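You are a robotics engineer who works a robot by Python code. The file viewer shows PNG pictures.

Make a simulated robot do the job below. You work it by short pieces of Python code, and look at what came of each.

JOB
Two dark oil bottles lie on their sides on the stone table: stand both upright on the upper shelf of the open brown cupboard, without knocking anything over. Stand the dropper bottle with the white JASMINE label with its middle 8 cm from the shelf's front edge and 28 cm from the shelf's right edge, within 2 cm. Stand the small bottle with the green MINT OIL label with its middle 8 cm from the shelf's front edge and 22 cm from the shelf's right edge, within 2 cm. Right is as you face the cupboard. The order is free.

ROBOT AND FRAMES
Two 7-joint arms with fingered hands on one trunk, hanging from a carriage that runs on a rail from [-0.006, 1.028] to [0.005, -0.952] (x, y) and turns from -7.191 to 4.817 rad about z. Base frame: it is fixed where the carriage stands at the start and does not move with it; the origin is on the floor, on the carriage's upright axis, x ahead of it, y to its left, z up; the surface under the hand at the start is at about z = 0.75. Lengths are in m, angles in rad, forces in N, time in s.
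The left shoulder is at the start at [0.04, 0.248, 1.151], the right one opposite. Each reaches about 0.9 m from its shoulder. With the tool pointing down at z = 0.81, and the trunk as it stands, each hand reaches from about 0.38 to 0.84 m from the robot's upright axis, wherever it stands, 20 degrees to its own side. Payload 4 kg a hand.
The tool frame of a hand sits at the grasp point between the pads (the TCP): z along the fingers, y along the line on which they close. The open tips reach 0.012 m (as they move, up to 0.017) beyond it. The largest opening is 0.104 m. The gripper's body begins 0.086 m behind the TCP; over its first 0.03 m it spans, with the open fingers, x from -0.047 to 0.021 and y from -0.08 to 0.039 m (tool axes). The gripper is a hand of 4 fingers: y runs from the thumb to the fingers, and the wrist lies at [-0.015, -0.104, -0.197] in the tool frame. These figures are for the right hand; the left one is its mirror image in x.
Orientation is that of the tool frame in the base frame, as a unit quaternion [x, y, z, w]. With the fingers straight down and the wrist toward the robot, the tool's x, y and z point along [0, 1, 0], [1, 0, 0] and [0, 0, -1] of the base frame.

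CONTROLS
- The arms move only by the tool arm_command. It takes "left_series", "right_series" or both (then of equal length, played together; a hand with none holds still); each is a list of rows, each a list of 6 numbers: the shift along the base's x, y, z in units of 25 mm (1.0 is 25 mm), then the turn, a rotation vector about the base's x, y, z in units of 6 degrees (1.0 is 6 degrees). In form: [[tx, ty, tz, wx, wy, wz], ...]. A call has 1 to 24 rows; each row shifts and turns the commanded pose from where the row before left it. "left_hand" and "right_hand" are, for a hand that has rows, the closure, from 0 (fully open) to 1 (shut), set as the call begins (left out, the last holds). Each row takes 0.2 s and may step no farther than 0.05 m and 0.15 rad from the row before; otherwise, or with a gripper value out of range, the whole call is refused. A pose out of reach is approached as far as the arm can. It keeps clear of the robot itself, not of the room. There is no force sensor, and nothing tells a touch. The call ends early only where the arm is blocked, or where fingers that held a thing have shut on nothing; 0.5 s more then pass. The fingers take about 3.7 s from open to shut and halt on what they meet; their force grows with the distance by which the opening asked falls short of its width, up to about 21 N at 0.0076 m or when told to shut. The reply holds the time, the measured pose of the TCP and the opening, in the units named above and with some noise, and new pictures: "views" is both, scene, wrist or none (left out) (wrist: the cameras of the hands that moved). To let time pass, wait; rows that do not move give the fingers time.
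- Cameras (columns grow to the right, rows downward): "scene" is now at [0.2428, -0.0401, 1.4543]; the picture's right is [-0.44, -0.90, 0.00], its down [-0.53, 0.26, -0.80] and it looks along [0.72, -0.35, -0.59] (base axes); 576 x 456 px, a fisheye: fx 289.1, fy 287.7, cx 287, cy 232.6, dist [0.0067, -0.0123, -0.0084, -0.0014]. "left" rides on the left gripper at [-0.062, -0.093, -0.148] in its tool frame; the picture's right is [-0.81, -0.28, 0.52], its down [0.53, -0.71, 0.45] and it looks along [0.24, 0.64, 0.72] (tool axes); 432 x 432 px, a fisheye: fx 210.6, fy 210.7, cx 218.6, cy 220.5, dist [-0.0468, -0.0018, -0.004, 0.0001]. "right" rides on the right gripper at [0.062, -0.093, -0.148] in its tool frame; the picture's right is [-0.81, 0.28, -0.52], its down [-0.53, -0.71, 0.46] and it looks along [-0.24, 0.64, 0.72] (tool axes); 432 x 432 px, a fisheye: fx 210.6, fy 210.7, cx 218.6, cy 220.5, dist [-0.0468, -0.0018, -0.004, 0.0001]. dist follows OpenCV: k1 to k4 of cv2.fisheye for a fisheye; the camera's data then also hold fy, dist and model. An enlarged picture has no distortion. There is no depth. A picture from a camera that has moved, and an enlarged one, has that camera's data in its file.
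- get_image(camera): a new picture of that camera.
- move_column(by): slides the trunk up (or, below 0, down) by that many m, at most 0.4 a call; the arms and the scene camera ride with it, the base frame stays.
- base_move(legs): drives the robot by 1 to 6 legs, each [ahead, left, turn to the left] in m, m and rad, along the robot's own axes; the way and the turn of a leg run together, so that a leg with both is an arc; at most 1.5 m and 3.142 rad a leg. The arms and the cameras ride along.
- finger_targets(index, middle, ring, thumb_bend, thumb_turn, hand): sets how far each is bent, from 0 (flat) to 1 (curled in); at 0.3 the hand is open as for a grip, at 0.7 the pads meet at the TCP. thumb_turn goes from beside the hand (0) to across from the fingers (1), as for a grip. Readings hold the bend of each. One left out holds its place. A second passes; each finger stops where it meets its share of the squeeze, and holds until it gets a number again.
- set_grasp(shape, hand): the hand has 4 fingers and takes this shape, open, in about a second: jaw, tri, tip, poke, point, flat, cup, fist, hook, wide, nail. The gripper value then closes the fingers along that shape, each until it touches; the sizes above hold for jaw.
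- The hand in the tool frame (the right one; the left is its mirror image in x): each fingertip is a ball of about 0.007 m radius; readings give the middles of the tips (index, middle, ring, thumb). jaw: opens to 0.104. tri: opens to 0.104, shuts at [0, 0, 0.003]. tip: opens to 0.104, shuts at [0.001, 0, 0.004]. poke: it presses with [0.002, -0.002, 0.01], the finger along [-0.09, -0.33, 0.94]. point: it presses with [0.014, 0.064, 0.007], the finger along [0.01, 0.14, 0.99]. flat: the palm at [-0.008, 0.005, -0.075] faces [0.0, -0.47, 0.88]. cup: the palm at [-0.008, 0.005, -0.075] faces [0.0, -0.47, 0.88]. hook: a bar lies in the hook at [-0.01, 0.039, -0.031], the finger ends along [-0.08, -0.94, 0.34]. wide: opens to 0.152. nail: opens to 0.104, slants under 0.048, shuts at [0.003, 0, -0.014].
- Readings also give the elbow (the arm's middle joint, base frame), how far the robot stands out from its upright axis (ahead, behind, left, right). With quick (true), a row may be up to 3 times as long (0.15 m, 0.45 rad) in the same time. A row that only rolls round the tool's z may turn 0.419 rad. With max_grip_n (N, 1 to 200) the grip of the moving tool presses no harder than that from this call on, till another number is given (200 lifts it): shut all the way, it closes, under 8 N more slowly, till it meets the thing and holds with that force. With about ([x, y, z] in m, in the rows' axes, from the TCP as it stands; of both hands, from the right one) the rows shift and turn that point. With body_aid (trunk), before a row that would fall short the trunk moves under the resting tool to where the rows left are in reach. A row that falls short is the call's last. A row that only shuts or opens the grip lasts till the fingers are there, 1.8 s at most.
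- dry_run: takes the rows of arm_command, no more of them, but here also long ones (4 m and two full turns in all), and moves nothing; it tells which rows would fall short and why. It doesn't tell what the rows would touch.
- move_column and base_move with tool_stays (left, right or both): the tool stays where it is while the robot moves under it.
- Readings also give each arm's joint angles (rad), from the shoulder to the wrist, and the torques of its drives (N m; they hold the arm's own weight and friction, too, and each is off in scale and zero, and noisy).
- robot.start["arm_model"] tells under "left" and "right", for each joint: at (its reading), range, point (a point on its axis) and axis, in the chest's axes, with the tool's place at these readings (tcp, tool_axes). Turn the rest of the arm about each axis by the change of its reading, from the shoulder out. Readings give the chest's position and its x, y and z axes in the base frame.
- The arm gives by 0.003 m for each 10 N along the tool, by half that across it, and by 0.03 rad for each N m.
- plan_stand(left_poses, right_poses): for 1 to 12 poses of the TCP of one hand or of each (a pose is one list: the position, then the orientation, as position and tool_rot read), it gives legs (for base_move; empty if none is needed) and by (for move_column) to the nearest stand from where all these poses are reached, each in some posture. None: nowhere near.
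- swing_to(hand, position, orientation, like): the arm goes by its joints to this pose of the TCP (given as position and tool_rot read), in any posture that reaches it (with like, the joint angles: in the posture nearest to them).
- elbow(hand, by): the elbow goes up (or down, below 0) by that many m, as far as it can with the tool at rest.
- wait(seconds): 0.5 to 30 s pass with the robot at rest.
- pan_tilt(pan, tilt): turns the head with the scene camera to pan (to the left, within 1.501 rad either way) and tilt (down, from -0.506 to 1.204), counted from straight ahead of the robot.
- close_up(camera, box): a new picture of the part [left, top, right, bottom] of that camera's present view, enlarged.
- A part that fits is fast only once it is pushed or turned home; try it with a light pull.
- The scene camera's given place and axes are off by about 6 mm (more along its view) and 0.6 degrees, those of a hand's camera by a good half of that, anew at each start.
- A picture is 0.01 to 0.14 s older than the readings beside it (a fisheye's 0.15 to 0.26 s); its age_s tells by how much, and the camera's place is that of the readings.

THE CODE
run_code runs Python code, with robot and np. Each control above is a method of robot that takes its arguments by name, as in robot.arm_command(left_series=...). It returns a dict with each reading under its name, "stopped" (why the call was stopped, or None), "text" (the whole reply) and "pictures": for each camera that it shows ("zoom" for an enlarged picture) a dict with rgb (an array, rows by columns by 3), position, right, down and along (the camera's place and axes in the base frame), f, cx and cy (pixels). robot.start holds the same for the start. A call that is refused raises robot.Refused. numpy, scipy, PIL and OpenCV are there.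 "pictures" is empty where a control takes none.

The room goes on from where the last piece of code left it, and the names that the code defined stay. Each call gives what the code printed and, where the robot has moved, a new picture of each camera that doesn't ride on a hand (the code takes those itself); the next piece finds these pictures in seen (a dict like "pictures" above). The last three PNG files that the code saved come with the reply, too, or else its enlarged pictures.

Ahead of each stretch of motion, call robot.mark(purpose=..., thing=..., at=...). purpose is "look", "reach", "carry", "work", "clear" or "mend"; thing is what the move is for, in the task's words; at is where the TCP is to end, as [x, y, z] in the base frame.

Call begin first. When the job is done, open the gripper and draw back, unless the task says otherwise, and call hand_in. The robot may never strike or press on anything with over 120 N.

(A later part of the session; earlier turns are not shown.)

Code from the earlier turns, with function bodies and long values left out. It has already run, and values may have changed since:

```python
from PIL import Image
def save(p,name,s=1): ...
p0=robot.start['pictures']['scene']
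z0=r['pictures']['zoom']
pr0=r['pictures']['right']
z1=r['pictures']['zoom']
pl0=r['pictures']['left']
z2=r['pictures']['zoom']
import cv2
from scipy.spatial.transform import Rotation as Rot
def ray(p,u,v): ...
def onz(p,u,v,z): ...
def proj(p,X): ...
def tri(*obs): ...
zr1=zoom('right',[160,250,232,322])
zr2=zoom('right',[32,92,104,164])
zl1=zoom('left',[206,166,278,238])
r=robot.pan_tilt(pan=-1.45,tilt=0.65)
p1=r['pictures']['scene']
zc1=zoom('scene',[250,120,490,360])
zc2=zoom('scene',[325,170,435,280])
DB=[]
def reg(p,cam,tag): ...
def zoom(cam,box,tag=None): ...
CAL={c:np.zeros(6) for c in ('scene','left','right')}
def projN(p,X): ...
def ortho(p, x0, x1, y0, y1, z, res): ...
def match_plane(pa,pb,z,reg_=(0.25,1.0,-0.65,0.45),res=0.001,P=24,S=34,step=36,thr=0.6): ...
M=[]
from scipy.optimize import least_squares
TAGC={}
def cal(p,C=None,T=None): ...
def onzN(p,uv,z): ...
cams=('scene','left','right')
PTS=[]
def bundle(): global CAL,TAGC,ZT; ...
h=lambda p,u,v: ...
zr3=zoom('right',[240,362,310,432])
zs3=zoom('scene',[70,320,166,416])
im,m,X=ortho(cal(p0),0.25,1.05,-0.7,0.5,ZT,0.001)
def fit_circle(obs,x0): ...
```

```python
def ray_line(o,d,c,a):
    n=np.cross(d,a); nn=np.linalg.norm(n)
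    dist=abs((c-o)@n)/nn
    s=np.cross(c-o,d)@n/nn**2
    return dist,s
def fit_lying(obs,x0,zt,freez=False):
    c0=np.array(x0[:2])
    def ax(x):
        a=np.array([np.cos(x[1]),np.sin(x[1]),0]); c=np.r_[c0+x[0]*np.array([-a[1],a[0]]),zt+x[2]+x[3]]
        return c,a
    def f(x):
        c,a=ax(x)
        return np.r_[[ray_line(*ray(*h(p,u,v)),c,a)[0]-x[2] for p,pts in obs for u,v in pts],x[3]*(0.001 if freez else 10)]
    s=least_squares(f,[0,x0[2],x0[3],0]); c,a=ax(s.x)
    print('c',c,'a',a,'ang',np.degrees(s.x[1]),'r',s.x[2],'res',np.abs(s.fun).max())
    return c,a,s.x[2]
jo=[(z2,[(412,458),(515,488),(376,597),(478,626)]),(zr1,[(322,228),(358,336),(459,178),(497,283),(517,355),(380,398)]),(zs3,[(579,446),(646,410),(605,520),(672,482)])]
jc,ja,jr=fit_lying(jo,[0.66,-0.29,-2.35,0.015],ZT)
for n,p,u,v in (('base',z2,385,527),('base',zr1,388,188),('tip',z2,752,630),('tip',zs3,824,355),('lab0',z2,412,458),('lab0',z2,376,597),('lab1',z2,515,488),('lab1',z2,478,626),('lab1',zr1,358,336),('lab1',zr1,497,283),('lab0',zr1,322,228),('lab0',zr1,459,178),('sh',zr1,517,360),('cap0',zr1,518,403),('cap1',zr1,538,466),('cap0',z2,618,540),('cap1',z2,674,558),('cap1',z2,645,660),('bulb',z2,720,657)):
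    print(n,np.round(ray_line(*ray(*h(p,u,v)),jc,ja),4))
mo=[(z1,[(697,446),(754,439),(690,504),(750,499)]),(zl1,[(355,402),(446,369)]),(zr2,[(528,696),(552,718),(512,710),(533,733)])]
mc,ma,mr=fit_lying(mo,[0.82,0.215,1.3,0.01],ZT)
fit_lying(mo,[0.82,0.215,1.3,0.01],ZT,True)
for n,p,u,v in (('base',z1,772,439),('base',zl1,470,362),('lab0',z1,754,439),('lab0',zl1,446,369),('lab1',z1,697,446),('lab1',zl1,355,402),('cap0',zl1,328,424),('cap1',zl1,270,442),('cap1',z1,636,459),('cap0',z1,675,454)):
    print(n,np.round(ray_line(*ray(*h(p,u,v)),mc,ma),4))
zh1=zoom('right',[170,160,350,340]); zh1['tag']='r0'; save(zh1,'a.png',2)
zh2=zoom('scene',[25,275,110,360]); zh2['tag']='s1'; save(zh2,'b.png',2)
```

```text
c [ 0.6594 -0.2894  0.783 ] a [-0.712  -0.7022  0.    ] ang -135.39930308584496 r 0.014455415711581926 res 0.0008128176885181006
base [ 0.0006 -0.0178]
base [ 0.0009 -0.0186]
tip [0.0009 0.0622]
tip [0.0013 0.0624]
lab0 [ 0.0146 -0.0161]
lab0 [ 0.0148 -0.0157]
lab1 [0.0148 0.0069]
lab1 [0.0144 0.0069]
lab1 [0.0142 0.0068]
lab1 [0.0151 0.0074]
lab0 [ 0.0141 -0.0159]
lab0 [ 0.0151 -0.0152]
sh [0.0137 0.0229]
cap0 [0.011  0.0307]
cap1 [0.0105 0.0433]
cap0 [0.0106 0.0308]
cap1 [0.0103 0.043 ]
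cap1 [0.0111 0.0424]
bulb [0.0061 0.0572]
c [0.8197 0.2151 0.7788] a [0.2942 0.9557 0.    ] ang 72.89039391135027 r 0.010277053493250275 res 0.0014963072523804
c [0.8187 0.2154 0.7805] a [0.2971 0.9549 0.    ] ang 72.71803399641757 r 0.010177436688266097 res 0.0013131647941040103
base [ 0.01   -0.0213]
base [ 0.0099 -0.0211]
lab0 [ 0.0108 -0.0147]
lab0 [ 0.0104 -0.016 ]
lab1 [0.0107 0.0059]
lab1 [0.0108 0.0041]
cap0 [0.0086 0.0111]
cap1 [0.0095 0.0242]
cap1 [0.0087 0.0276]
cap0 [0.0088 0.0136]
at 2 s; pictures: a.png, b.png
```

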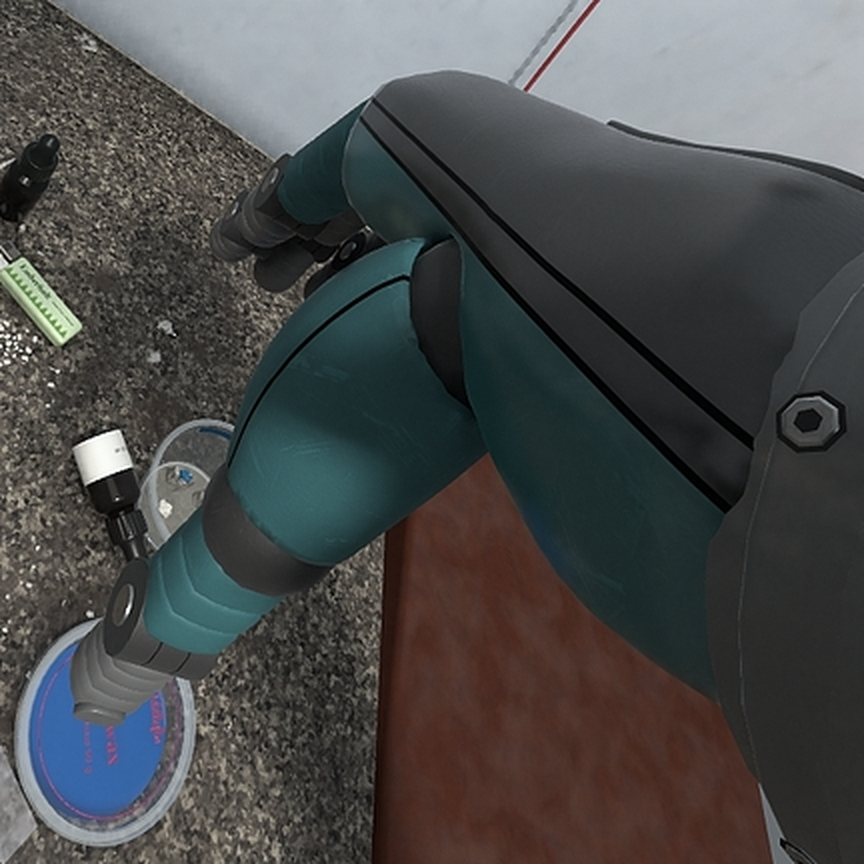

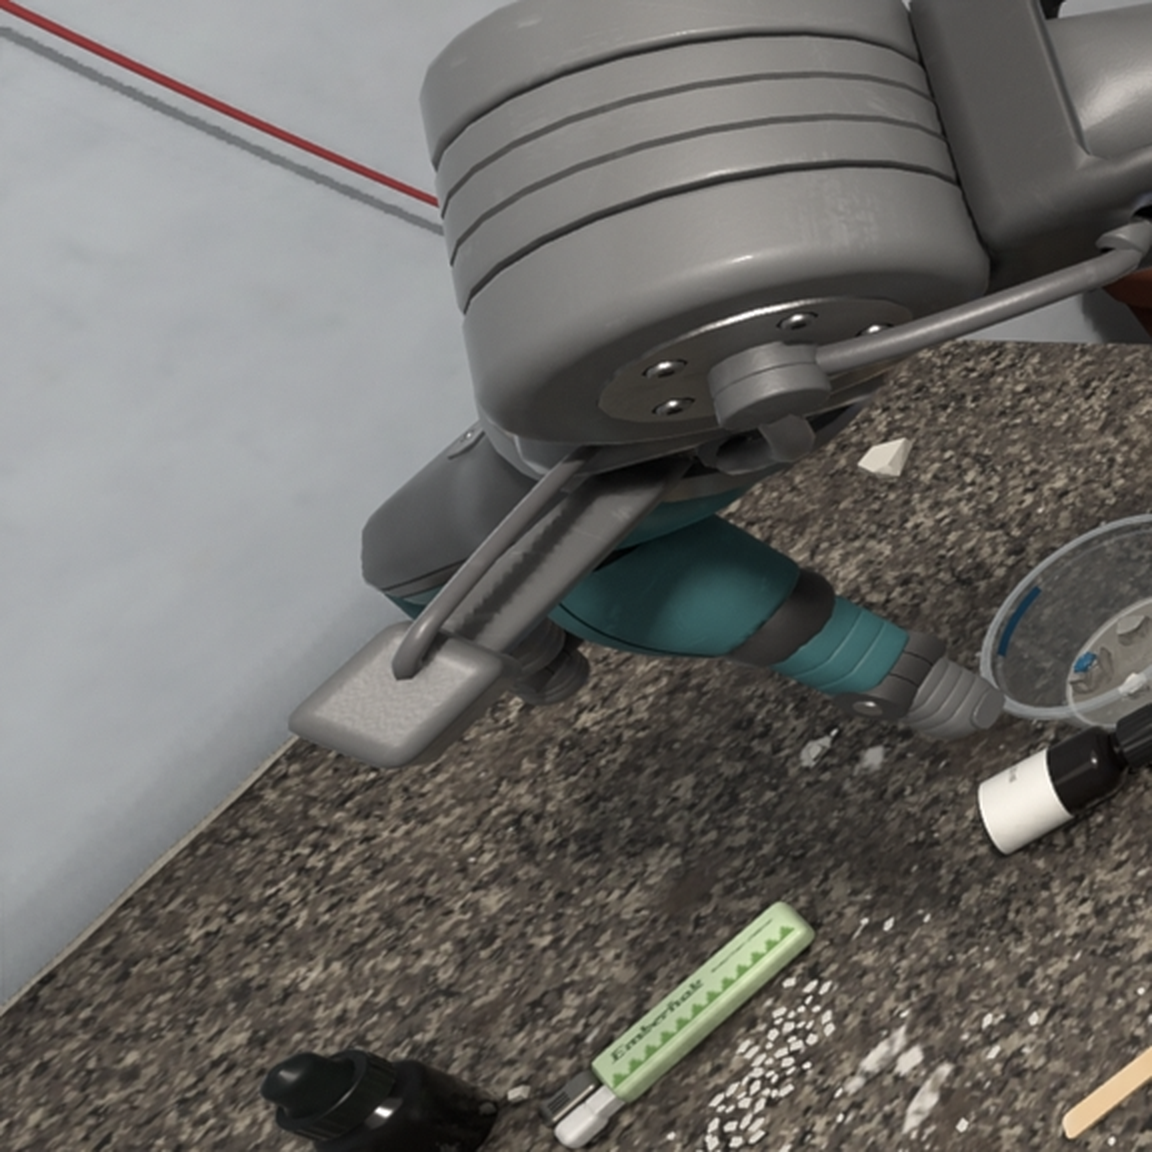

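```python
S=dict(r)
def pose(side,s=None):
    s=s or S
    return np.array(s[side+'_position']),Rot.from_quat(s[side+'_tool_rot']).as_matrix()
def totool(X,side,s=None):
    p,R=pose(side,s); return (np.array(X)-p)@R
for n,ob in (('IP pin',[h(zh1,124,602),h(zh2,868,708),h(z2,582,306)]),('MCP',[h(zh1,268,535),h(zh2,785,620),h(z2,595,85)]),('nail',[h(zh1,100,714),h(zh2,986,711),h(z2,688,453)])):
    X,e=tri(*ob); print(n,totool(X,'right'),e)
p,R=pose('right')
for t in S['right_fingertips']:
    print(t,[projN(cal(q),p+R@np.array(t))*2+.5 for q in (zh1,zh2,z2)])
def grasp_R(side,a,beta,phi,yaw=0):
    a=np.array(a,float); x=a if side=='right' else -a
    z=np.array([0,0,-1.]); y=np.cross(z,x); R=np.c_[x,y,z]
    sg=1 if side=='right' else -1
    # phi: hand leans toward the fingers' side (about bottle axis); beta: hand leans toward cap
    return Rot.from_rotvec([0,0,np.radians(yaw)]).as_matrix()@R@Rot.from_rotvec([np.radians(phi),0,0]).as_matrix()@Rot.from_rotvec([0,-sg*np.radians(beta),0]).as_matrix()
Rm=grasp_R('right',ma,30,15); print(Rm,'wrist',mc+Rm@[-.015,-.137,-.241])
def pq(p,R): return [float(v) for v in np.r_[p,Rot.from_matrix(R).as_quat()]]
o=robot.plan_stand(right_poses=[pq(mc,Rm),pq(mc+[0,0,0.12],Rm)]); print(o['text'])
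def row(p0_,R0,p1_,R1): return [float(v) for v in np.r_[(p1_-p0_)/0.025,Rot.from_matrix(R1@R0.T).as_rotvec()/np.radians(6)]]
o=robot.dry_run(right_series=[row(p,R,p+[0.05,0.1,-0.1],Rm)]); print(o)
```

```text
IP pin [ 0.0184 -0.0644 -0.0258] [0.0002, 0.0001, 0.0002]
MCP [ 0.0133 -0.0563 -0.0582] [0.0005, 0.0005, 0.0008]
nail [ 0.0081 -0.0778 -0.0055] [0.0007, 0.0004, 0.0004]
[0.0055, 0.0583, 0.0034] [array([252.6104, 234.6789]), array([557.2812, 650.8294]), array([ 275.7118, -138.3357])]
[-0.0108, 0.0596, 0.004] [array([293.3038, 260.5141]), array([610.911 , 594.3939]), array([ 361.1255, -169.6767])]
[-0.0283, 0.059, -0.0007] [array([344.8391, 284.2775]), array([659.7206, 528.7881]), array([ 457.3229, -218.8259])]
[-0.0002, -0.0581, 0.0027] [array([148.0885, 626.3488]), array([958.7793, 682.5935]), array([664.3278, 362.4424])]
[[ 0.1311  0.9232 -0.3613]
 [ 0.8658 -0.2842 -0.4119]
 [-0.483  -0.2588 -0.8365]] wrist [0.7783 0.3403 1.0231]
legs: [[-0.0013, 0.2299, 0.0], [0.0, 0.0, 1.571]]
by: -0.1
{'stopped': None, 'text': 'every row is in reach\nright fingertips at the last pose, as now bent (base frame): [[0.685, -0.151, 0.906], [0.683, -0.167, 0.913], [0.683, -0.18, 0.924], [0.577, -0.123, 0.94]]', 'every row is in reach': '', 'right fingertips at the last pose, as now bent (base frame)': [[0.685, -0.151, 0.906], [0.683, -0.167, 0.913], [0.683, -0.18, 0.924], [0.577, -0.123, 0.94]], 'pictures': {}}
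at 2 s; pictures: scene
```

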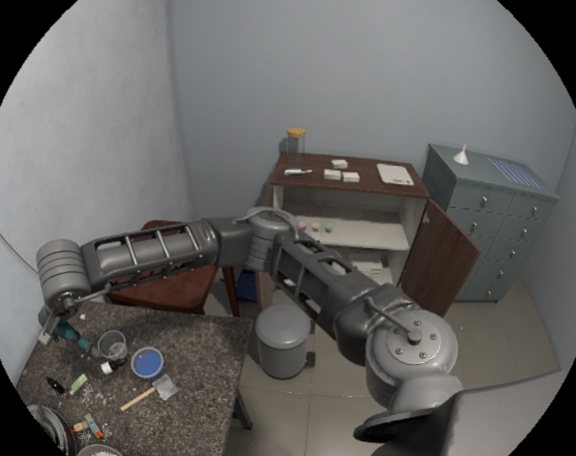

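```python
from PIL import ImageDraw
def big(p,s=2,gain=1.0):
    a=np.asarray(p['rgb']).astype(float)
    if gain!=1: a=255*(a/255)**(1/gain)
    im=Image.fromarray(a.astype(np.uint8)); return im.resize((int(im.width*s),int(im.height*s)),Image.LANCZOS)
def ball(im,q,X,rad,col,s=2):
    d=np.array(X)-q['position']; d/=np.linalg.norm(d); e1=np.cross(d,[0.3,0.2,1]); e1/=np.linalg.norm(e1); e2=np.cross(d,e1)
    t=np.linspace(0,2*np.pi,40)[:,None]
    uv=projN(q,X+rad*(np.cos(t)*e1+np.sin(t)*e2))*s+(s-1)/2
    ImageDraw.Draw(im).line([tuple(k) for k in uv],fill=col,width=1)
def tips(side,s=None):
    s=s or S; p,R=pose(side,s); return p+np.array(s[side+'_fingertips'])@R.T
za=zoom('right',[165,280,237,352]); zb=zoom('right',[205,175,277,247]); zc=zoom('left',[195,280,267,352]); zd=zoom('left',[160,170,232,242])
W=Image.new('RGB',(1728,1728))
for i,(q,side) in enumerate(((za,'right'),(zb,'right'),(zc,'left'),(zd,'left'))):
    q['tag']=side[0]+'0'; im=big(q,2,1.5)
    for X in tips(side): ball(im,q,X,0.007,'red'); ball(im,cal(q),X,0.007,'yellow')
    W.paste(im,((i%2)*864,(i//2)*864))
W.save('a.png')
W=Image.new('RGB',(1728,864))
for i,(q,side) in enumerate(((zh2,'right'),(z1,'left'))):
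    im=big(q,1.5,1.5)
    for X in tips(side): ball(im,q,X,0.007,'red',1.5); ball(im,cal(q),X,0.007,'yellow',1.5)
    W.paste(im,(i*864,0))
W.save('b.png')
```

```text
at 2 s; pictures: a.png, b.png
```

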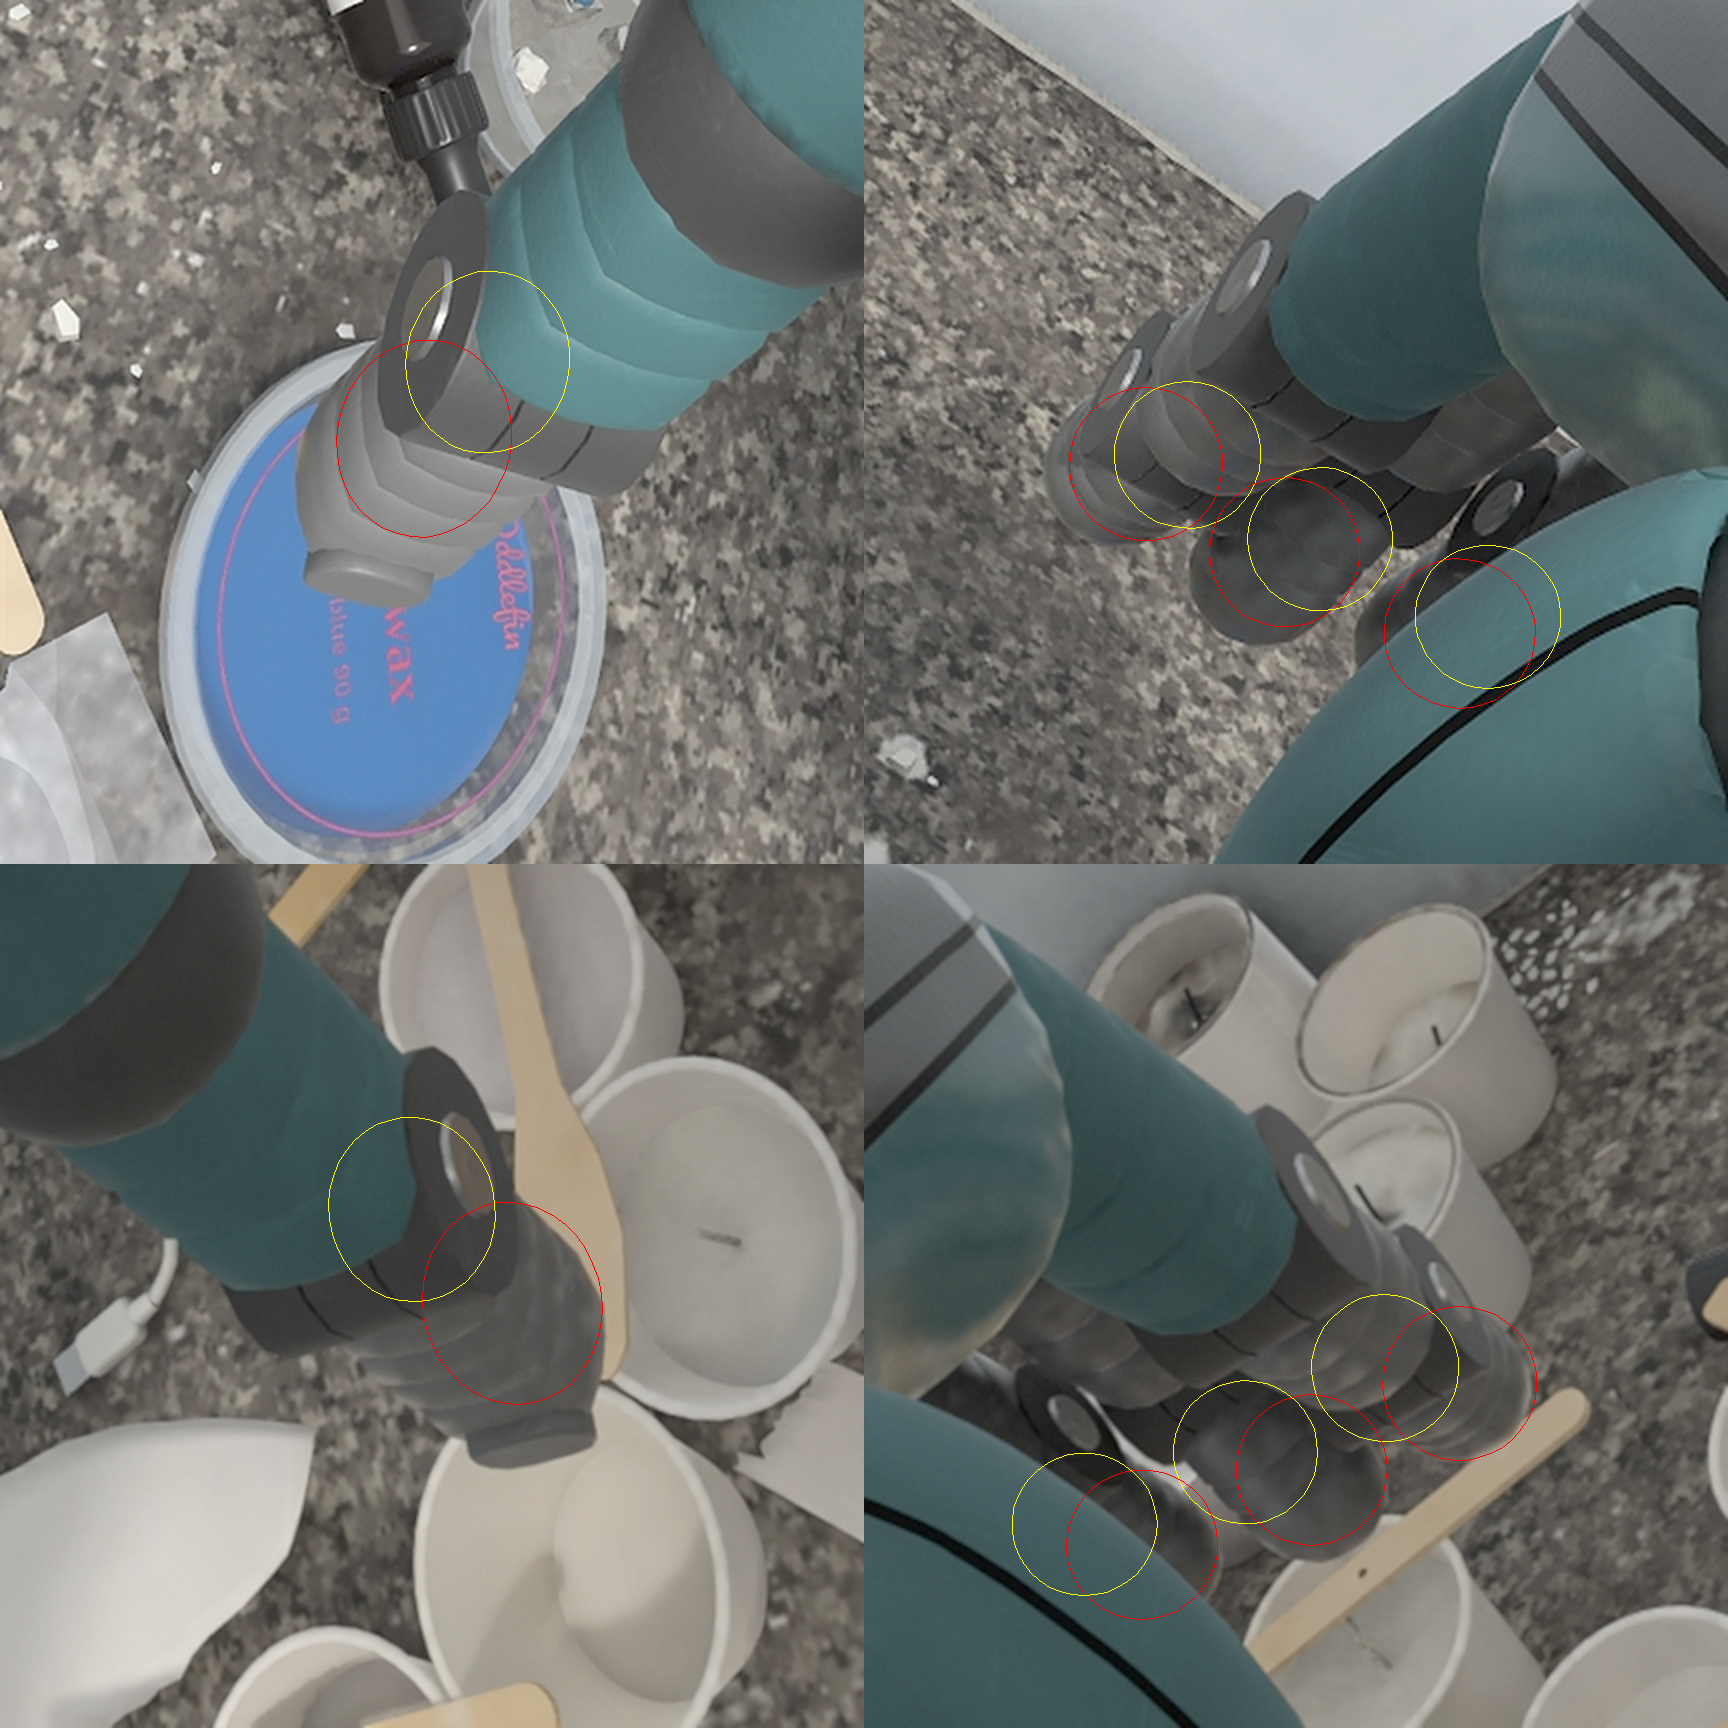

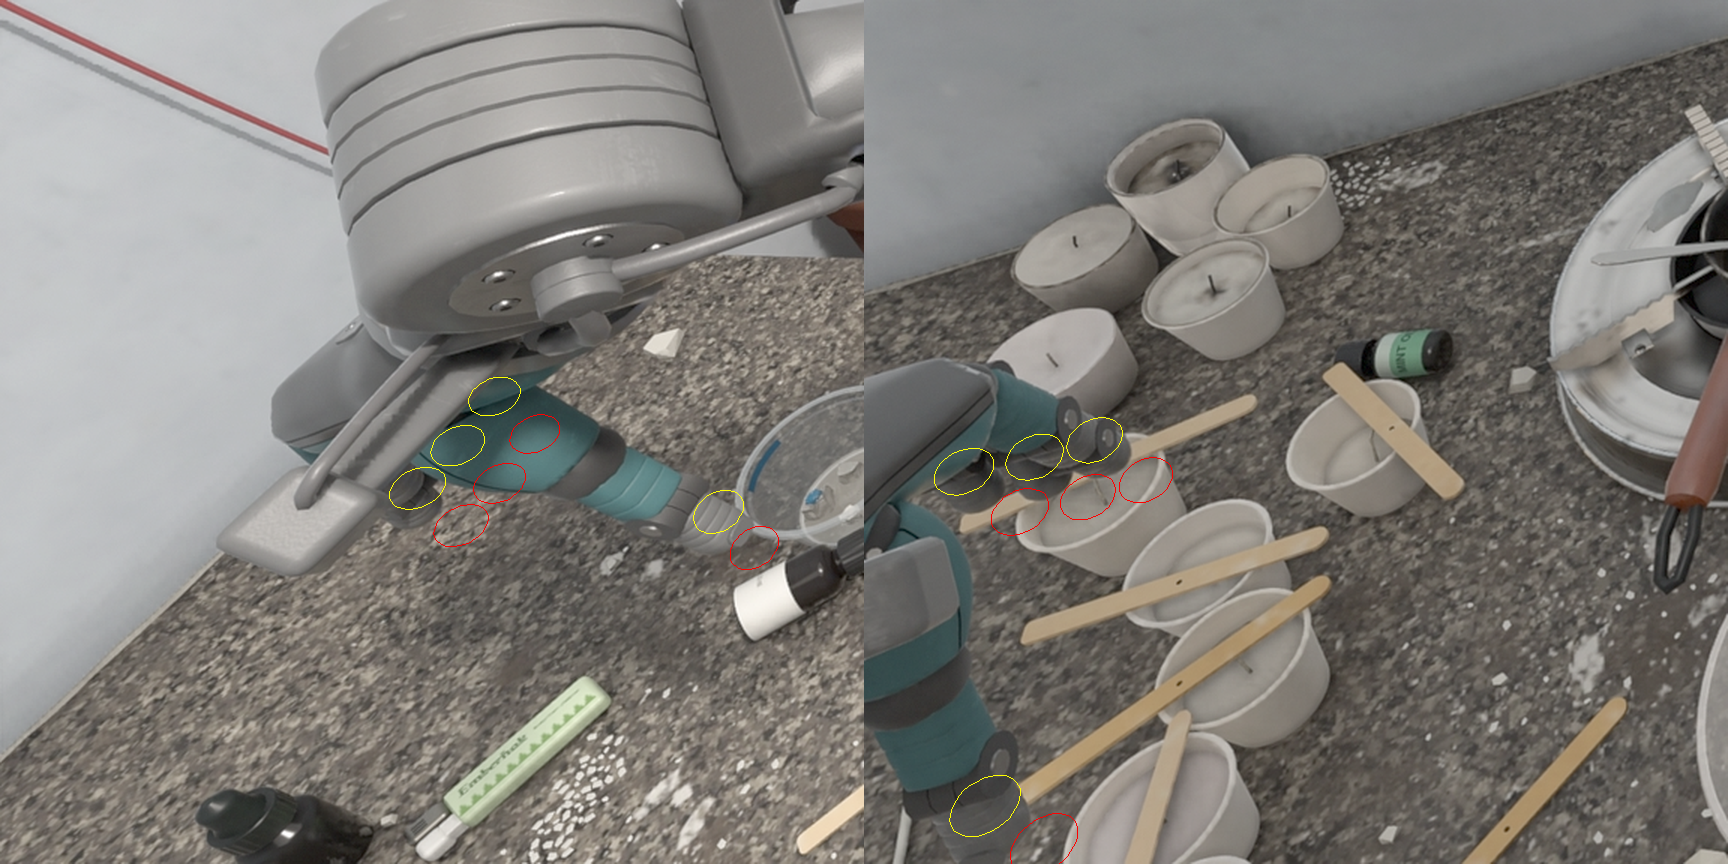

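```python
tr,tl=tips('right'),tips('left')
ANCH=[(zb,404,567,tr[1],.0007),(zb,261,468,tr[0],.0007),(za,402,468,tr[3],.0012),(zd,445,618,tl[1],.0007),(zd,594,523,tl[0],.0007),(zc,497,468,tl[3],.0012)]
def bundle(verbose=True):
    global CAL,TAGC,ZT
    tags=sorted({p['tag'] for m in M for p in m[:2]}|{o[0]['tag'] for ob in PTS for o in ob})
    def un(x):
        return {c:x[6*i:6*i+6] for i,c in enumerate(cams)},{t:x[19+6*i:25+6*i] for i,t in enumerate(tags)},0.75+x[18]
    cnt={}
    for pa,pb,ua,ub in M: k=frozenset((pa['tag'],pb['tag'])); cnt[k]=cnt.get(k,0)+len(ua)
    def f(x):
        C,T,z=un(x); out=[]
        cache={}
        def cc(p):
            if id(p) not in cache: cache[id(p)]=cal(p,C,T)
            return cache[id(p)]
        for pa,pb,ua,ub in M:
            a,b=cc(pa),cc(pb); Xa,Xb=onzN(a,ua,z),onzN(b,ub,z)
            hh=np.hypot(a['position'][2]-z,b['position'][2]-z)
            e=(Xa-Xb)[:,:2].ravel()/hh/0.0006
            out.append(e/(1+e**2/2)**0.4*min(1,np.sqrt(30/cnt[frozenset((pa['tag'],pb['tag']))])))
        for ob in PTS:
            o2=[(cc(p),(u-.5)/2,(v-.5)/2) for p,u,v in ob]; X,_=tri(*o2)
            for p,u,v in o2: out.append((projN(p,X)-[u,v])/p['f']/0.001)
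        for p,u,v,X,sg in ANCH:
            q=cal(p,C,{}); o,d=ray(q,(u-.5)/2,(v-.5)/2); out.append(np.cross(X-o,d)/sg)
        for c in cams:
            s=1 if c=='scene' else 0.55
            out.append(C[c]/(s*np.array([.009,.009,.009,.004,.004,.006])))
        for t in tags: out.append(T[t]/np.array([.002,.002,.002,.0007,.0007,.0007]))
        out.append([x[18]/0.008])
        return np.concatenate(out)
    x0=np.concatenate([CAL[c] for c in cams]+[[ZT-0.75]]+[TAGC.get(t,np.zeros(6)) for t in tags])
    s=least_squares(f,x0,x_scale=0.005,max_nfev=25)
    CAL,TAGC,ZT=un(s.x); sd=np.sqrt(np.diag(np.linalg.inv(s.jac.T@s.jac)))
    print('cost',s.cost,len(s.fun),'med',np.median(np.abs(s.fun)))
    for i,c in enumerate(cams): print(c,CAL[c],sd[6*i:6*i+6])
    print('z',ZT,sd[18]); 
    if verbose:
        for t in tags: print(t,TAGC[t])
bundle()
robot.mark(purpose='look',thing='the small bottle with the green MINT OIL label',at=S['right_position'])
r=robot.pan_tilt(pan=0.5,tilt=0.75); S=dict(r)
p2=r['pictures']['scene']; p2['cam']='scene'; p2['tag']='s2'; big(p2,2,1.3).save('a.png')
c=projN(cal(p2),mc); zm2=zoom('scene',[c[0]-48,c[1]-48,c[0]+48,c[1]+48],'s2'); big(zm2,2,1.5).save('b.png')
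```

```text
cost 99.54770075846739 3077 med 0.13428865591919964
scene [-0.0112  0.0103 -0.0091  0.0028  0.0014  0.0039] [0.0017 0.002  0.002  0.001  0.0012 0.0012]
left [ 0.0043 -0.0004  0.003   0.0005  0.0002  0.0017] [0.0019 0.002  0.0022 0.0006 0.0005 0.0015]
right [ 0.0032 -0.0024  0.0024  0.0023 -0.0005  0.0015] [0.0019 0.002  0.0022 0.0006 0.0005 0.0014]
z 0.7485963609378341 0.0022471780903814474
l0 [0.0004 0.0007 0.0008 0.0003 0.0003 0.    ]
r0 [ 0.0013 -0.0004  0.0003  0.0003 -0.0004 -0.    ]
s0 [-0.0002  0.0008  0.0004 -0.0001  0.0001  0.0002]
s1 [-0.0004 -0.0003 -0.0009  0.0002 -0.     -0.0001]
at 4 s; pictures: scene, a.png, b.png
```

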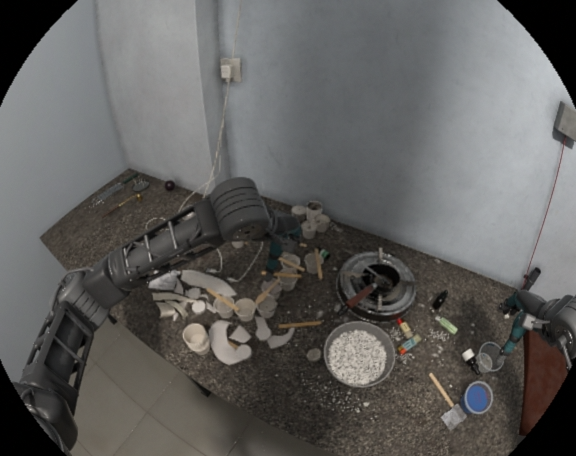

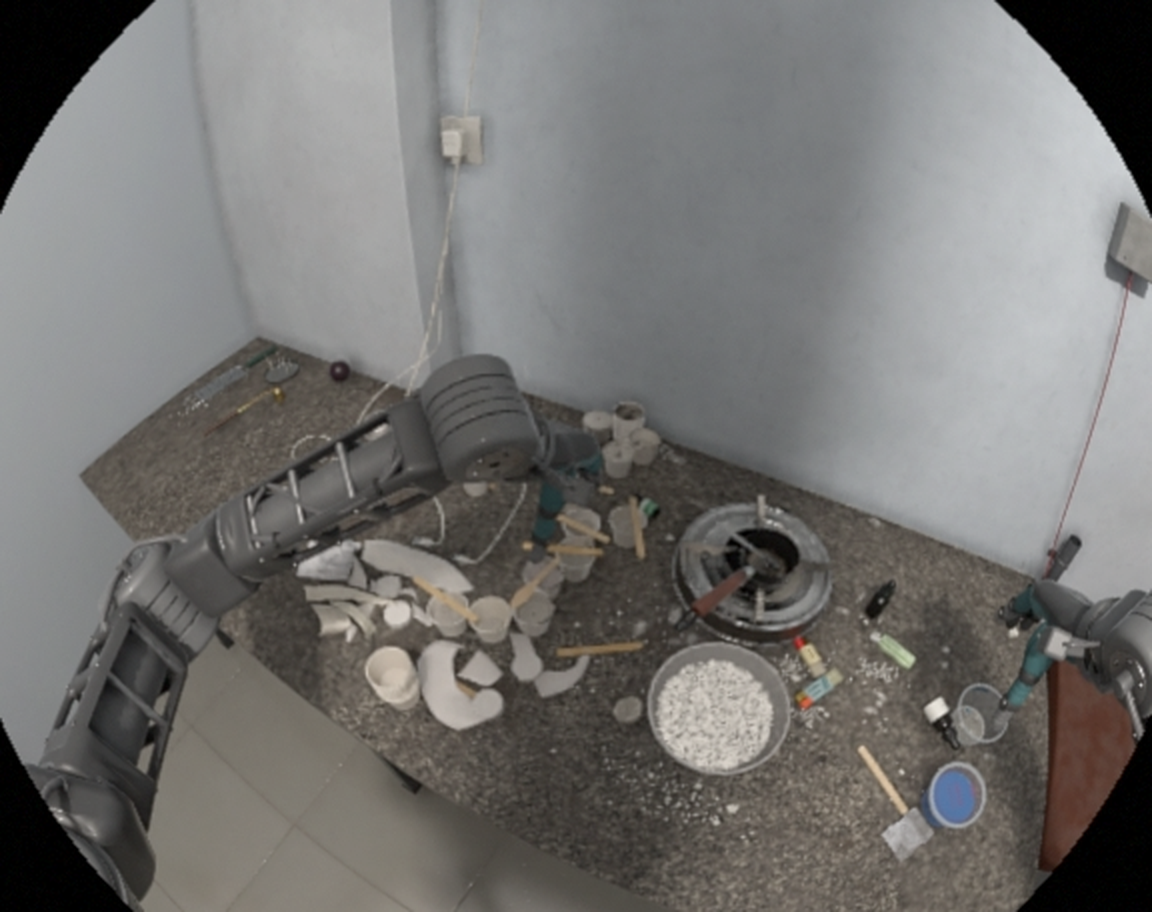

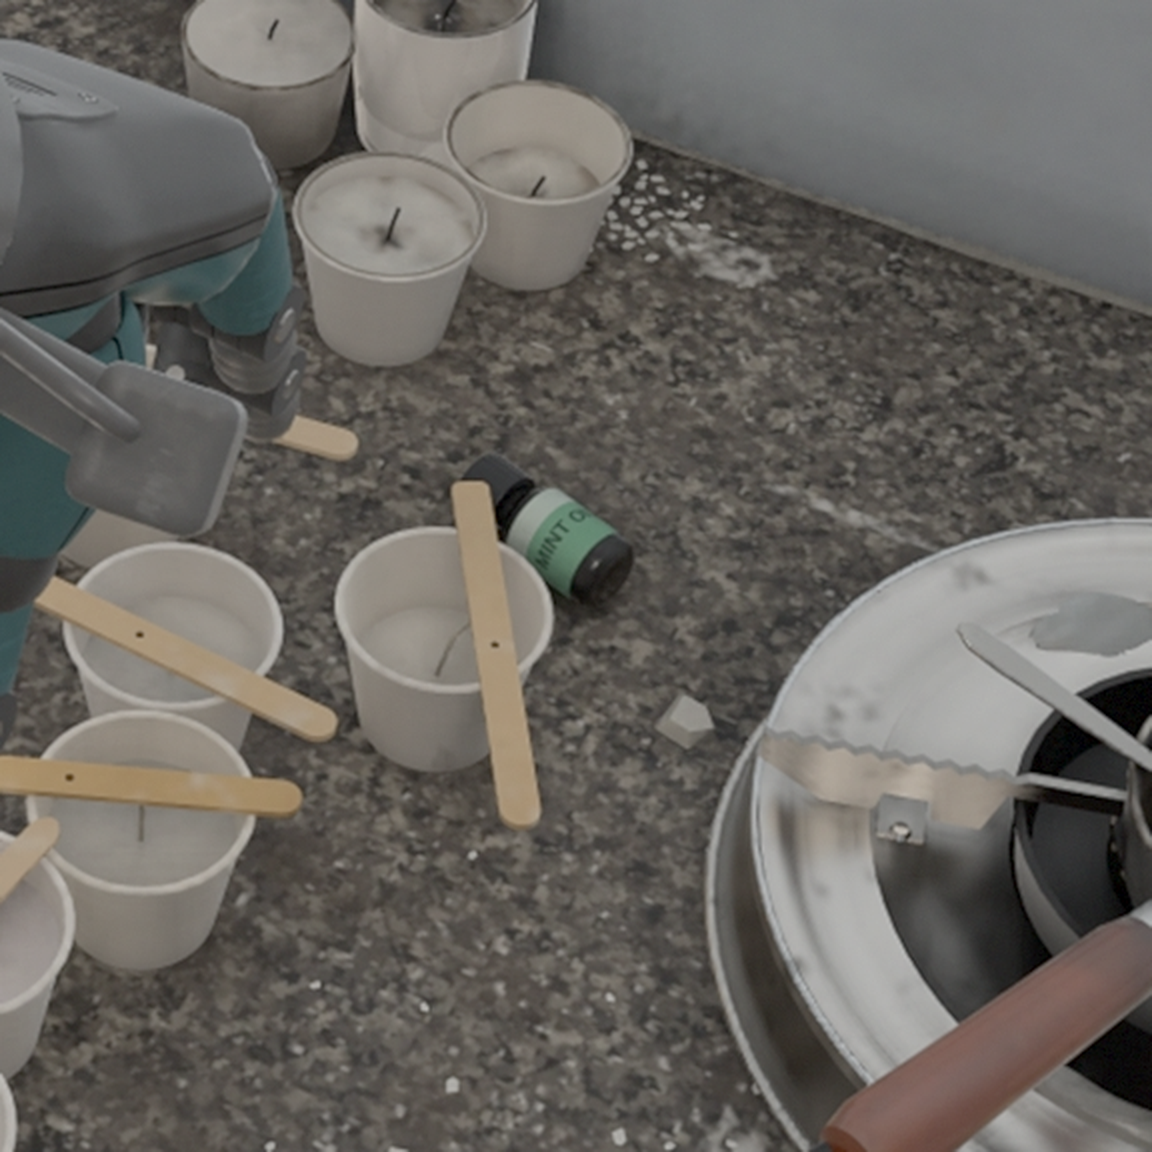

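```python
def zoom_at(cam,ref,X,half,tag=None):
    c=projN(cal(ref),X); H,W=ref['rgb'].shape[:2]
    c=np.clip(c,half,[W-half,H-half]); return zoom(cam,[c[0]-half,c[1]-half,c[0]+half,c[1]+half],tag)
zj2=zoom_at('scene',p2,jc,48,'s2'); zoom_at('scene',p2,[0.42,-0.1,0.75],55,'s2'); zoom_at('scene',p2,[0.68,0.18,0.75],48,'s2')
done=set()
def add_matches(new,old,**kw):
    for pa in new:
        for pb in old:
            if pa['tag']==pb['tag']: continue
            o=match_plane(pa,pb,ZT,**kw)
            if len(o)>=3: M.append((pa,pb,np.array([k[0] for k in o]),np.array([k[1] for k in o]))); print(pa['tag'],pb['tag'],len(o),np.median([k[3] for k in o],0)[:2],end=' | ')
    print()
add_matches([p for p in DB if p['tag']=='s2'],DB,S=12)
PTS.append([(z1,703,571),(zl1,507,571),(zr2,450,713),(zm2,495,645)])
PTS.append([(zh1,124,602),(zh2,868,708),(z2,582,306)])
PTS.append([(zc1,216,503),(zr3,346,752)])
bundle()
big(zj2,2,1.3).save('a.png')
def fits():
    global jc,ja,jr,mc,ma,mr,OB
    OB={}
    OB['clear']=fit_circle([(z2,[(506,340),(700,187),(917,365),(715,524),(560,450),(860,470),(850,240)]),(zs3,[(575,325),(765,156),(834,215),(630,377),(660,195),(760,325)]),(zr1,[(700,146),(541,330),(580,215),(570,470)])],[0.67,-0.35,0.82,0.045])
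    OB['gel']=fit_circle([(z0,[(767,665),(1020,690),(885,565),(905,800)]),(zs3,[(846,400),(1105,315),(1025,238),(925,482)])],[0.55,-0.33,0.82,0.045])
    OB['cup1']=fit_circle([(z1,[(564,612),(742,545),(700,506),(610,655)]),(zl1,[(284,635),(562,560),(465,471),(385,741)]),(zr2,[(379,687),(490,712),(420,671)]),(zm2,[(335,606),(553,615),(435,527),(445,692)])],[0.76,0.22,0.81,0.028])
    OB['cup2']=fit_circle([(z1,[(371,407),(540,345),(500,316),(410,437)]),(zr2,[(452,588),(538,612),(470,576),(520,626)]),(zm2,[(293,215),(487,217),(385,152),(395,279)])],[0.88,0.29,0.81,0.028])
    OB['cup3']=fit_circle([(z1,[(467,290),(621,228),(590,206),(500,314)]),(zr2,[(537,599),(610,625),(553,589),(595,634)]),(zm2,[(443,135),(633,148),(535,81),(545,202)])],[0.94,0.27,0.81,0.028])
    OB['st1a']=tri(h(z1,631,501),h(zl1,308,490),h(zr2,470,676),h(zm2,472,497))
    OB['st1h']=tri(h(z1,703,571),h(zl1,507,571),h(zr2,450,713),h(zm2,495,645))
    OB['st2a']=tri(h(z1,510,540),h(zl1,143,595),h(zr2,422,640),h(zm2,339,443))
    OB['spoon']=tri(h(z1,972,346),h(zr2,580,726),h(zm2,961,627))
    for k,v in OB.items(): print(k,v)
    jc,ja,jr=fit_lying(jo,[0.675,-0.295,-2.35,0.015],ZT)
    print([(n,np.round(ray_line(*ray(*h(p,u,v)),jc,ja),4)) for n,p,u,v in (('base',z2,385,527),('base',zr1,388,188),('tip',z2,752,630),('tip',zs3,824,355),('lab1',z2,515,488),('lab1',zr1,358,336),('sh',zr1,517,360),('cap0',zr1,518,403),('cap1',zr1,538,466))])
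    mc,ma,mr=fit_lying(mo,[0.84,0.22,1.3,0.01],ZT)
    print([(n,np.round(ray_line(*ray(*h(p,u,v)),mc,ma),4)) for n,p,u,v in (('base',z1,772,439),('base',zl1,470,362),('base',zm2,629,545),('lab1',z1,697,446),('lab1',zl1,355,402),('lab1',zm2,562,490),('cap0',zl1,328,424),('cap0',zm2,531,478),('cap1',zl1,270,442),('cap1',z1,636,459),('cap1',zm2,500,456))])
mo.append((zm2,[(562,490),(615,532),(568,597)]))
fits()
print([onz(*h(zm2,u,v),OB['st1h'][0][2]) for u,v in ((452,492),(488,488),(470,481),(358,445),(285,430))])
for n,ob in (('IP pin',[h(zh1,124,602),h(zh2,868,708),h(z2,582,306)]),('MCP',[h(zh1,268,535),h(zh2,785,620),h(z2,595,85)]),('nail',[h(zh1,100,714),h(zh2,986,711),h(z2,688,453)])):
    X,e=tri(*ob); print(n,totool(X,'right'),e)
for n,ob in (('PIP',[h(zd,452,324),h(z1,274,566),h(zm2,284,324)]),('DIP',[h(zd,578,422),h(z1,324,585),h(zm2,290,385)])):
    X,e=tri(*ob); print(n,totool(X,'left'),e)
print('left wall',onz(*h(p2,80,475),ZT),onz(*h(p2,258,338),ZT),onz(*h(p2,420,388),ZT))
```

```text
s2 s0 29 [ 0.     -0.0008] | s2 r0 15 [-0.0002 -0.0015] | s2 l0 10 [-0.0002 -0.0017] | s2 r0 15 [-0.    -0.001] | s2 r0 15 [-0.     -0.0013] | s2 l0 4 [ 0.0005 -0.0009] | s2 l0 13 [-0.0001 -0.0015] | s2 l0 7 [ 0.0013 -0.0011] | s2 s0 57 [-0.0006 -0.0005] | s2 s0 22 [-0.0008 -0.0005] | s2 s1 58 [-0.0002 -0.0007] | s2 r0 5 [-0.0007 -0.0004] | s2 s1 46 [-0.0008 -0.0004] | s2 s1 8 [-0.0011  0.    ] | s2 s1 19 [-0.0007 -0.0004] | s2 s1 42 [-0.0003 -0.0007] | s2 r0 18 [-0.0007 -0.0011] | s2 r0 17 [-0.0004 -0.0007] | s2 r0 8 [-0.0006 -0.0002] | s2 r0 13 [-0.0002 -0.0002] | s2 r0 8 [-0.0005 -0.0007] | s2 r0 7 [-0.0006  0.0001] | s2 l0 33 [-0.001  -0.0007] | s2 l0 33 [-0.0007 -0.0007] | s2 s0 21 [-0.0001 -0.0004] | s2 s0 7 [-0.0004 -0.0003] | s2 s1 58 [ 0.0002 -0.0005] | s2 s1 16 [-0.0004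 -0.0004] | s2 s1 25 [-0.0005 -0.0003] | s2 s1 44 [ 0.     -0.0005] | s2 r0 17 [-0.0002 -0.0006] | s2 r0 37 [ 0.0002 -0.0003] | s2 r0 12 [-0.0002 -0.0006] | s2 l0 6 [-0.0004 -0.0005] | s2 l0 8 [-0.0002 -0.0006] | s2 s0 19 [ 0.0002 -0.001 ] | s2 r0 4 [ 0.0003 -0.0014] | s2 r0 10 [ 0.0004 -0.0009] | s2 r0 8 [ 0.0004 -0.0011] | s2 l0 16 [ 0.0004 -0.0009] | s2 l0 5 [ 0.0002 -0.0009] | s2 l0 7 [ 0.0008 -0.0009] | 
cost 136.8517344360723 4745 med 0.12203686754762753
scene [-0.0113  0.0104 -0.0085  0.0034  0.0012  0.0038] [0.0013 0.0016 0.0016 0.0006 0.001  0.0009]
left [ 0.0046 -0.0005  0.0029  0.0005  0.0003  0.0016] [0.0018 0.0019 0.0021 0.0006 0.0005 0.0015]
right [ 0.0033 -0.0024  0.0025  0.0024 -0.0004  0.0015] [0.0018 0.0019 0.0021 0.0005 0.0005 0.0014]
z 0.7481404252282873 0.0021416222263615976
l0 [ 0.0002  0.0006  0.0008  0.0003  0.0004 -0.    ]
r0 [ 0.0012 -0.0002  0.0003  0.0004 -0.0004 -0.0001]
s0 [ 0.0001  0.0005  0.     -0.0002  0.0003 -0.0001]
s1 [-0.0004 -0.0004 -0.0014  0.0001 -0.0002 -0.0001]
s2 [-0.0002  0.0004  0.001   0.0002  0.      0.0002]
clear (array([ 0.6823, -0.3635,  0.7943,  0.0459]), np.float64(0.001839455941482021))
gel (array([ 0.5526, -0.3441,  0.7902,  0.047 ]), np.float64(0.0008669679083785423))
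cup1 (array([0.7798, 0.2294, 0.7907, 0.0283]), np.float64(0.0005324373469183866))
cup2 (array([0.9119, 0.3068, 0.7898, 0.0284]), np.float64(0.0024798272488045746))
cup3 (array([0.9638, 0.2818, 0.7901, 0.0283]), np.float64(0.0020339880579158705))
st1a (array([0.8157, 0.2381, 0.7937]), [0.0001, 0.0003, 0.0009, 0.0008])
st1h (array([0.7723, 0.212 , 0.7937]), [0.0002, 0.0001, 0.0003, 0.0002])
st2a (array([0.8191, 0.2782, 0.7921]), [0.0007, 0.0003, 0.001, 0.0004])
spoon (array([0.7686, 0.101 , 0.8671]), [0.0001, 0.0001, 0.0001])
c [ 0.6796 -0.2997  0.7632] a [-0.7125 -0.7017  0.    ] ang -135.43553532512487 r 0.015057183381165231 res 0.0008712260044108563
[('base', array([ 0.0006, -0.017 ])), ('base', array([ 0.001 , -0.0178])), ('tip', array([0.001 , 0.0664])), ('tip', array([0.0014, 0.0666])), ('lab1', array([0.0154, 0.0088])), ('lab1', array([0.0148, 0.0087])), ('sh', array([0.0143, 0.0255])), ('cap0', array([0.0115, 0.0336])), ('cap1', array([0.011 , 0.0467]))]
c [0.8438 0.2188 0.759 ] a [0.303 0.953 0.   ] ang 72.35993470849499 r 0.010863873128615703 res 0.001933378596518447
[('base', array([ 0.0105, -0.0157])), ('base', array([ 0.0105, -0.0154])), ('base', array([ 0.0101, -0.0154])), ('lab1', array([0.0112, 0.0127])), ('lab1', array([0.0112, 0.0109])), ('lab1', array([0.0119, 0.0102])), ('cap0', array([0.0089, 0.0183])), ('cap0', array([0.0097, 0.0199])), ('cap1', array([0.0097, 0.032 ])), ('cap1', array([0.0089, 0.0354])), ('cap1', array([0.0097, 0.0316]))]
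[array([0.8159, 0.2436, 0.7937]), array([0.8219, 0.2358, 0.7937]), array([0.8219, 0.2411, 0.7937]), array([0.8193, 0.2732, 0.7937]), array([0.8147, 0.293 , 0.7937])]
IP pin [ 0.0096 -0.0516 -0.0171] [0.0, 0.0002, 0.0002]
MCP [ 0.0042 -0.0431 -0.0505] [0.0004, 0.0005, 0.0007]
nail [-0.0011 -0.0656  0.0042] [0.0006, 0.0004, 0.0003]
PIP [-0.017   0.041  -0.0372] [0.0003, 0.0009, 0.0006]
DIP [-0.0146  0.0514 -0.0123] [0.0006, 0.0003, 0.0003]
left wall [0.3125 1.3391 0.7481] [0.9091 1.3414 0.7481] [0.9351 0.7718 0.7481]
at 4 s; pictures: a.png
```

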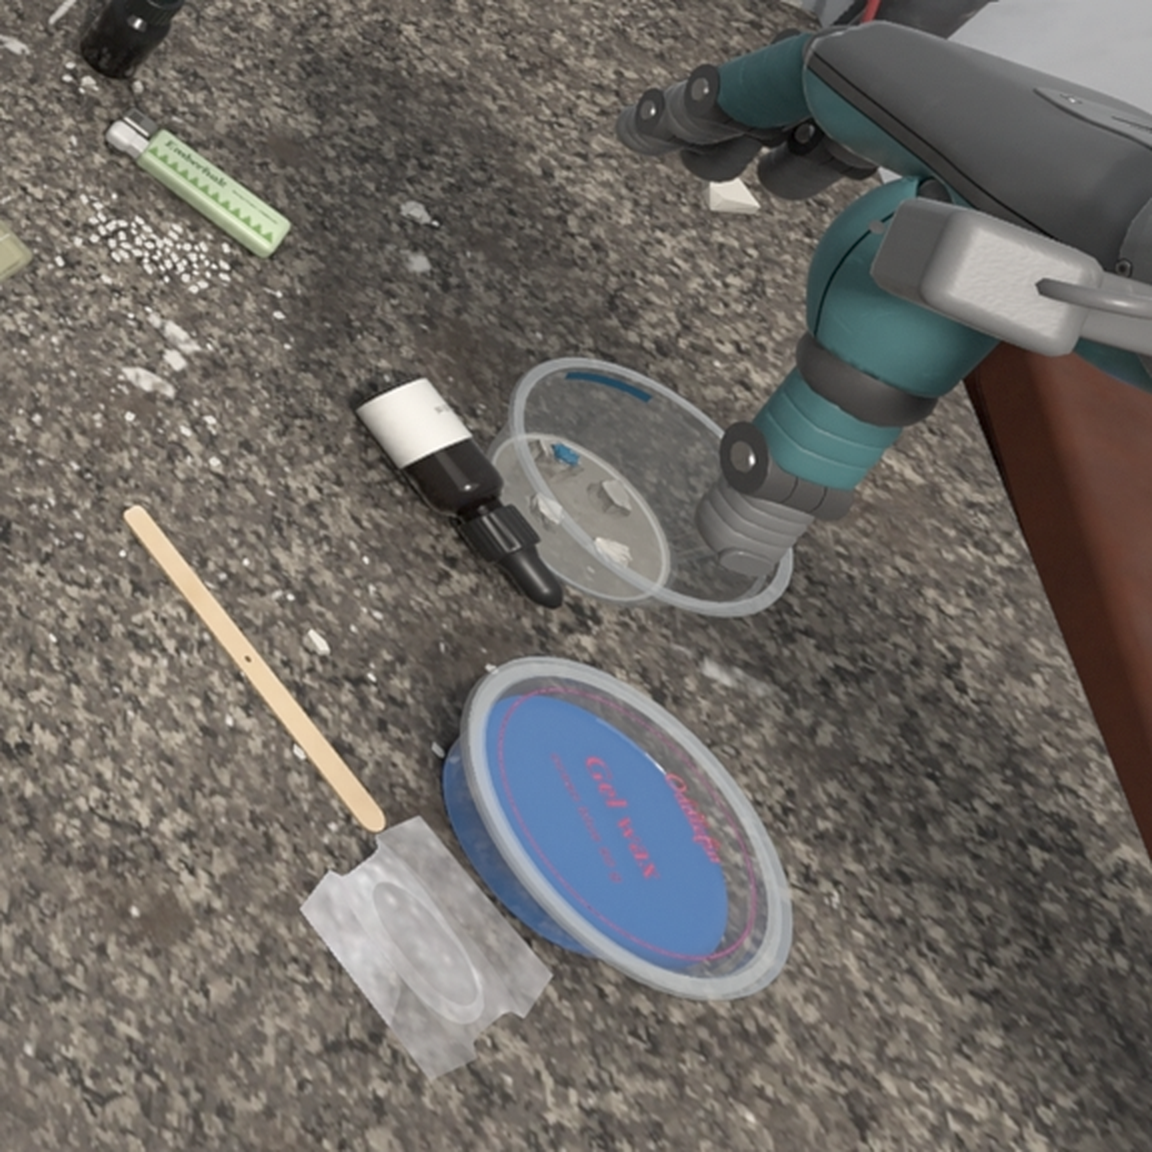

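```python
AM=robot.start['arm_model']
def fk(side,q):
    m=AM[side]; R=np.eye(3); t=np.zeros(3); pts=[];axs=[]
    for i in range(7):
        P=np.array(m['point'][i]); A=np.array(m['axis'][i]); A=A/np.linalg.norm(A)
        pts.append(R@P+t); axs.append(R@A)
        Ri=cv2.Rodrigues(A*(q[i]-m['at'][i]))[0]
        t=t+R@(P-Ri@P); R=R@Ri
    return R@np.array(m['tcp'])+t,R@np.array(m['tool_axes']).T,np.array(pts),np.array(axs)
def Rz(a): return Rot.from_rotvec([0,0,a]).as_matrix()
def ik(side,p,R,st,q0,w=0.01):
    # st=(Y,heading,chest z)
    C=Rz(st[1]); o=np.array([-0.0055*st[0],st[0],st[2]]); pl=C.T@(p-o); Rl=C.T@R
    rg=np.array(AM[side]['range']); q0=np.clip(q0,rg[:,0]+.06,rg[:,1]-.06)
    def f(q):
        a,b,_,_=fk(side,q); return np.r_[(a-pl)*3,cv2.Rodrigues(b@Rl.T)[0].ravel(),w*(q-q0)]
    s=least_squares(f,q0,bounds=(rg[:,0]+.05,rg[:,1]-.05)); _,_,pts,axs=fk(side,s.x)
    return s.x,np.linalg.norm(s.fun[:6]),pts@C.T+o,axs@C.T
from scipy.spatial.transform import Slerp
def follow(side,poses,st,q0,n=8):
    q=np.array(q0)
    for (pa,Ra),(pb,Rb) in zip(poses[:-1],poses[1:]):
        sl=Slerp([0,1],Rot.from_matrix([Ra,Rb])); me=0
        for u in np.linspace(0,1,n+1)[1:]:
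            q,e,pts,_=ik(side,pa+(pb-pa)*u,sl(u).as_matrix(),st,q); me=max(me,e)
        print('  q',np.round(q,2),'err',round(me,4),'elbow',np.round(pts[3],3),'J6',np.round(pts[5],3))
    return q
Rm=grasp_R('right',ma,36,12); gm=mc+0.008*ma+[0,0,0.002]
for st in ((0.4,0.95,1.151),(0.45,0.75,1.151),(0.35,1.2,1.151)):
    p,R=pose('right'); C=Rz(st[1]); print(st)
    follow('right',[(C@p+[0,st[0],0],C@R),(gm-0.12*Rm[:,2],Rm),(gm,Rm)],st,S['right_joint angles'])
```

```text
(0.4, 0.95, 1.151)
  q [ 1.2   1.13 -1.29  0.75 -2.34  1.51 -2.48] err 0.0002 elbow [0.543 0.251 1.099] J6 [0.854 0.407 1.042]
  q [ 0.93  1.29 -1.34  0.97 -2.21  1.34 -2.28] err 0.0 elbow [0.528 0.192 1.086] J6 [0.814 0.346 0.947]
(0.45, 0.75, 1.151)
  q [ 1.33  0.76 -1.34  0.36 -2.42  1.39 -2.64] err 0.0011 elbow [0.516 0.318 1.096] J6 [0.854 0.407 1.042]
  q [ 1.06  1.01 -1.33  0.74 -2.35  1.32 -2.43] err 0.0001 elbow [0.502 0.227 1.061] J6 [0.814 0.346 0.947]
(0.35, 1.2, 1.151)
  q [ 1.02  1.49 -1.32  0.95 -2.13  1.49 -2.35] err 0.0002 elbow [0.562 0.229 1.129] J6 [0.854 0.407 1.042]
  q [ 0.82  1.59 -1.5   1.11 -1.97  1.22 -2.13] err 0.0 elbow [0.554 0.198 1.135] J6 [0.814 0.346 0.947]
at 4 s; pictures: none, as the robot has not moved
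```

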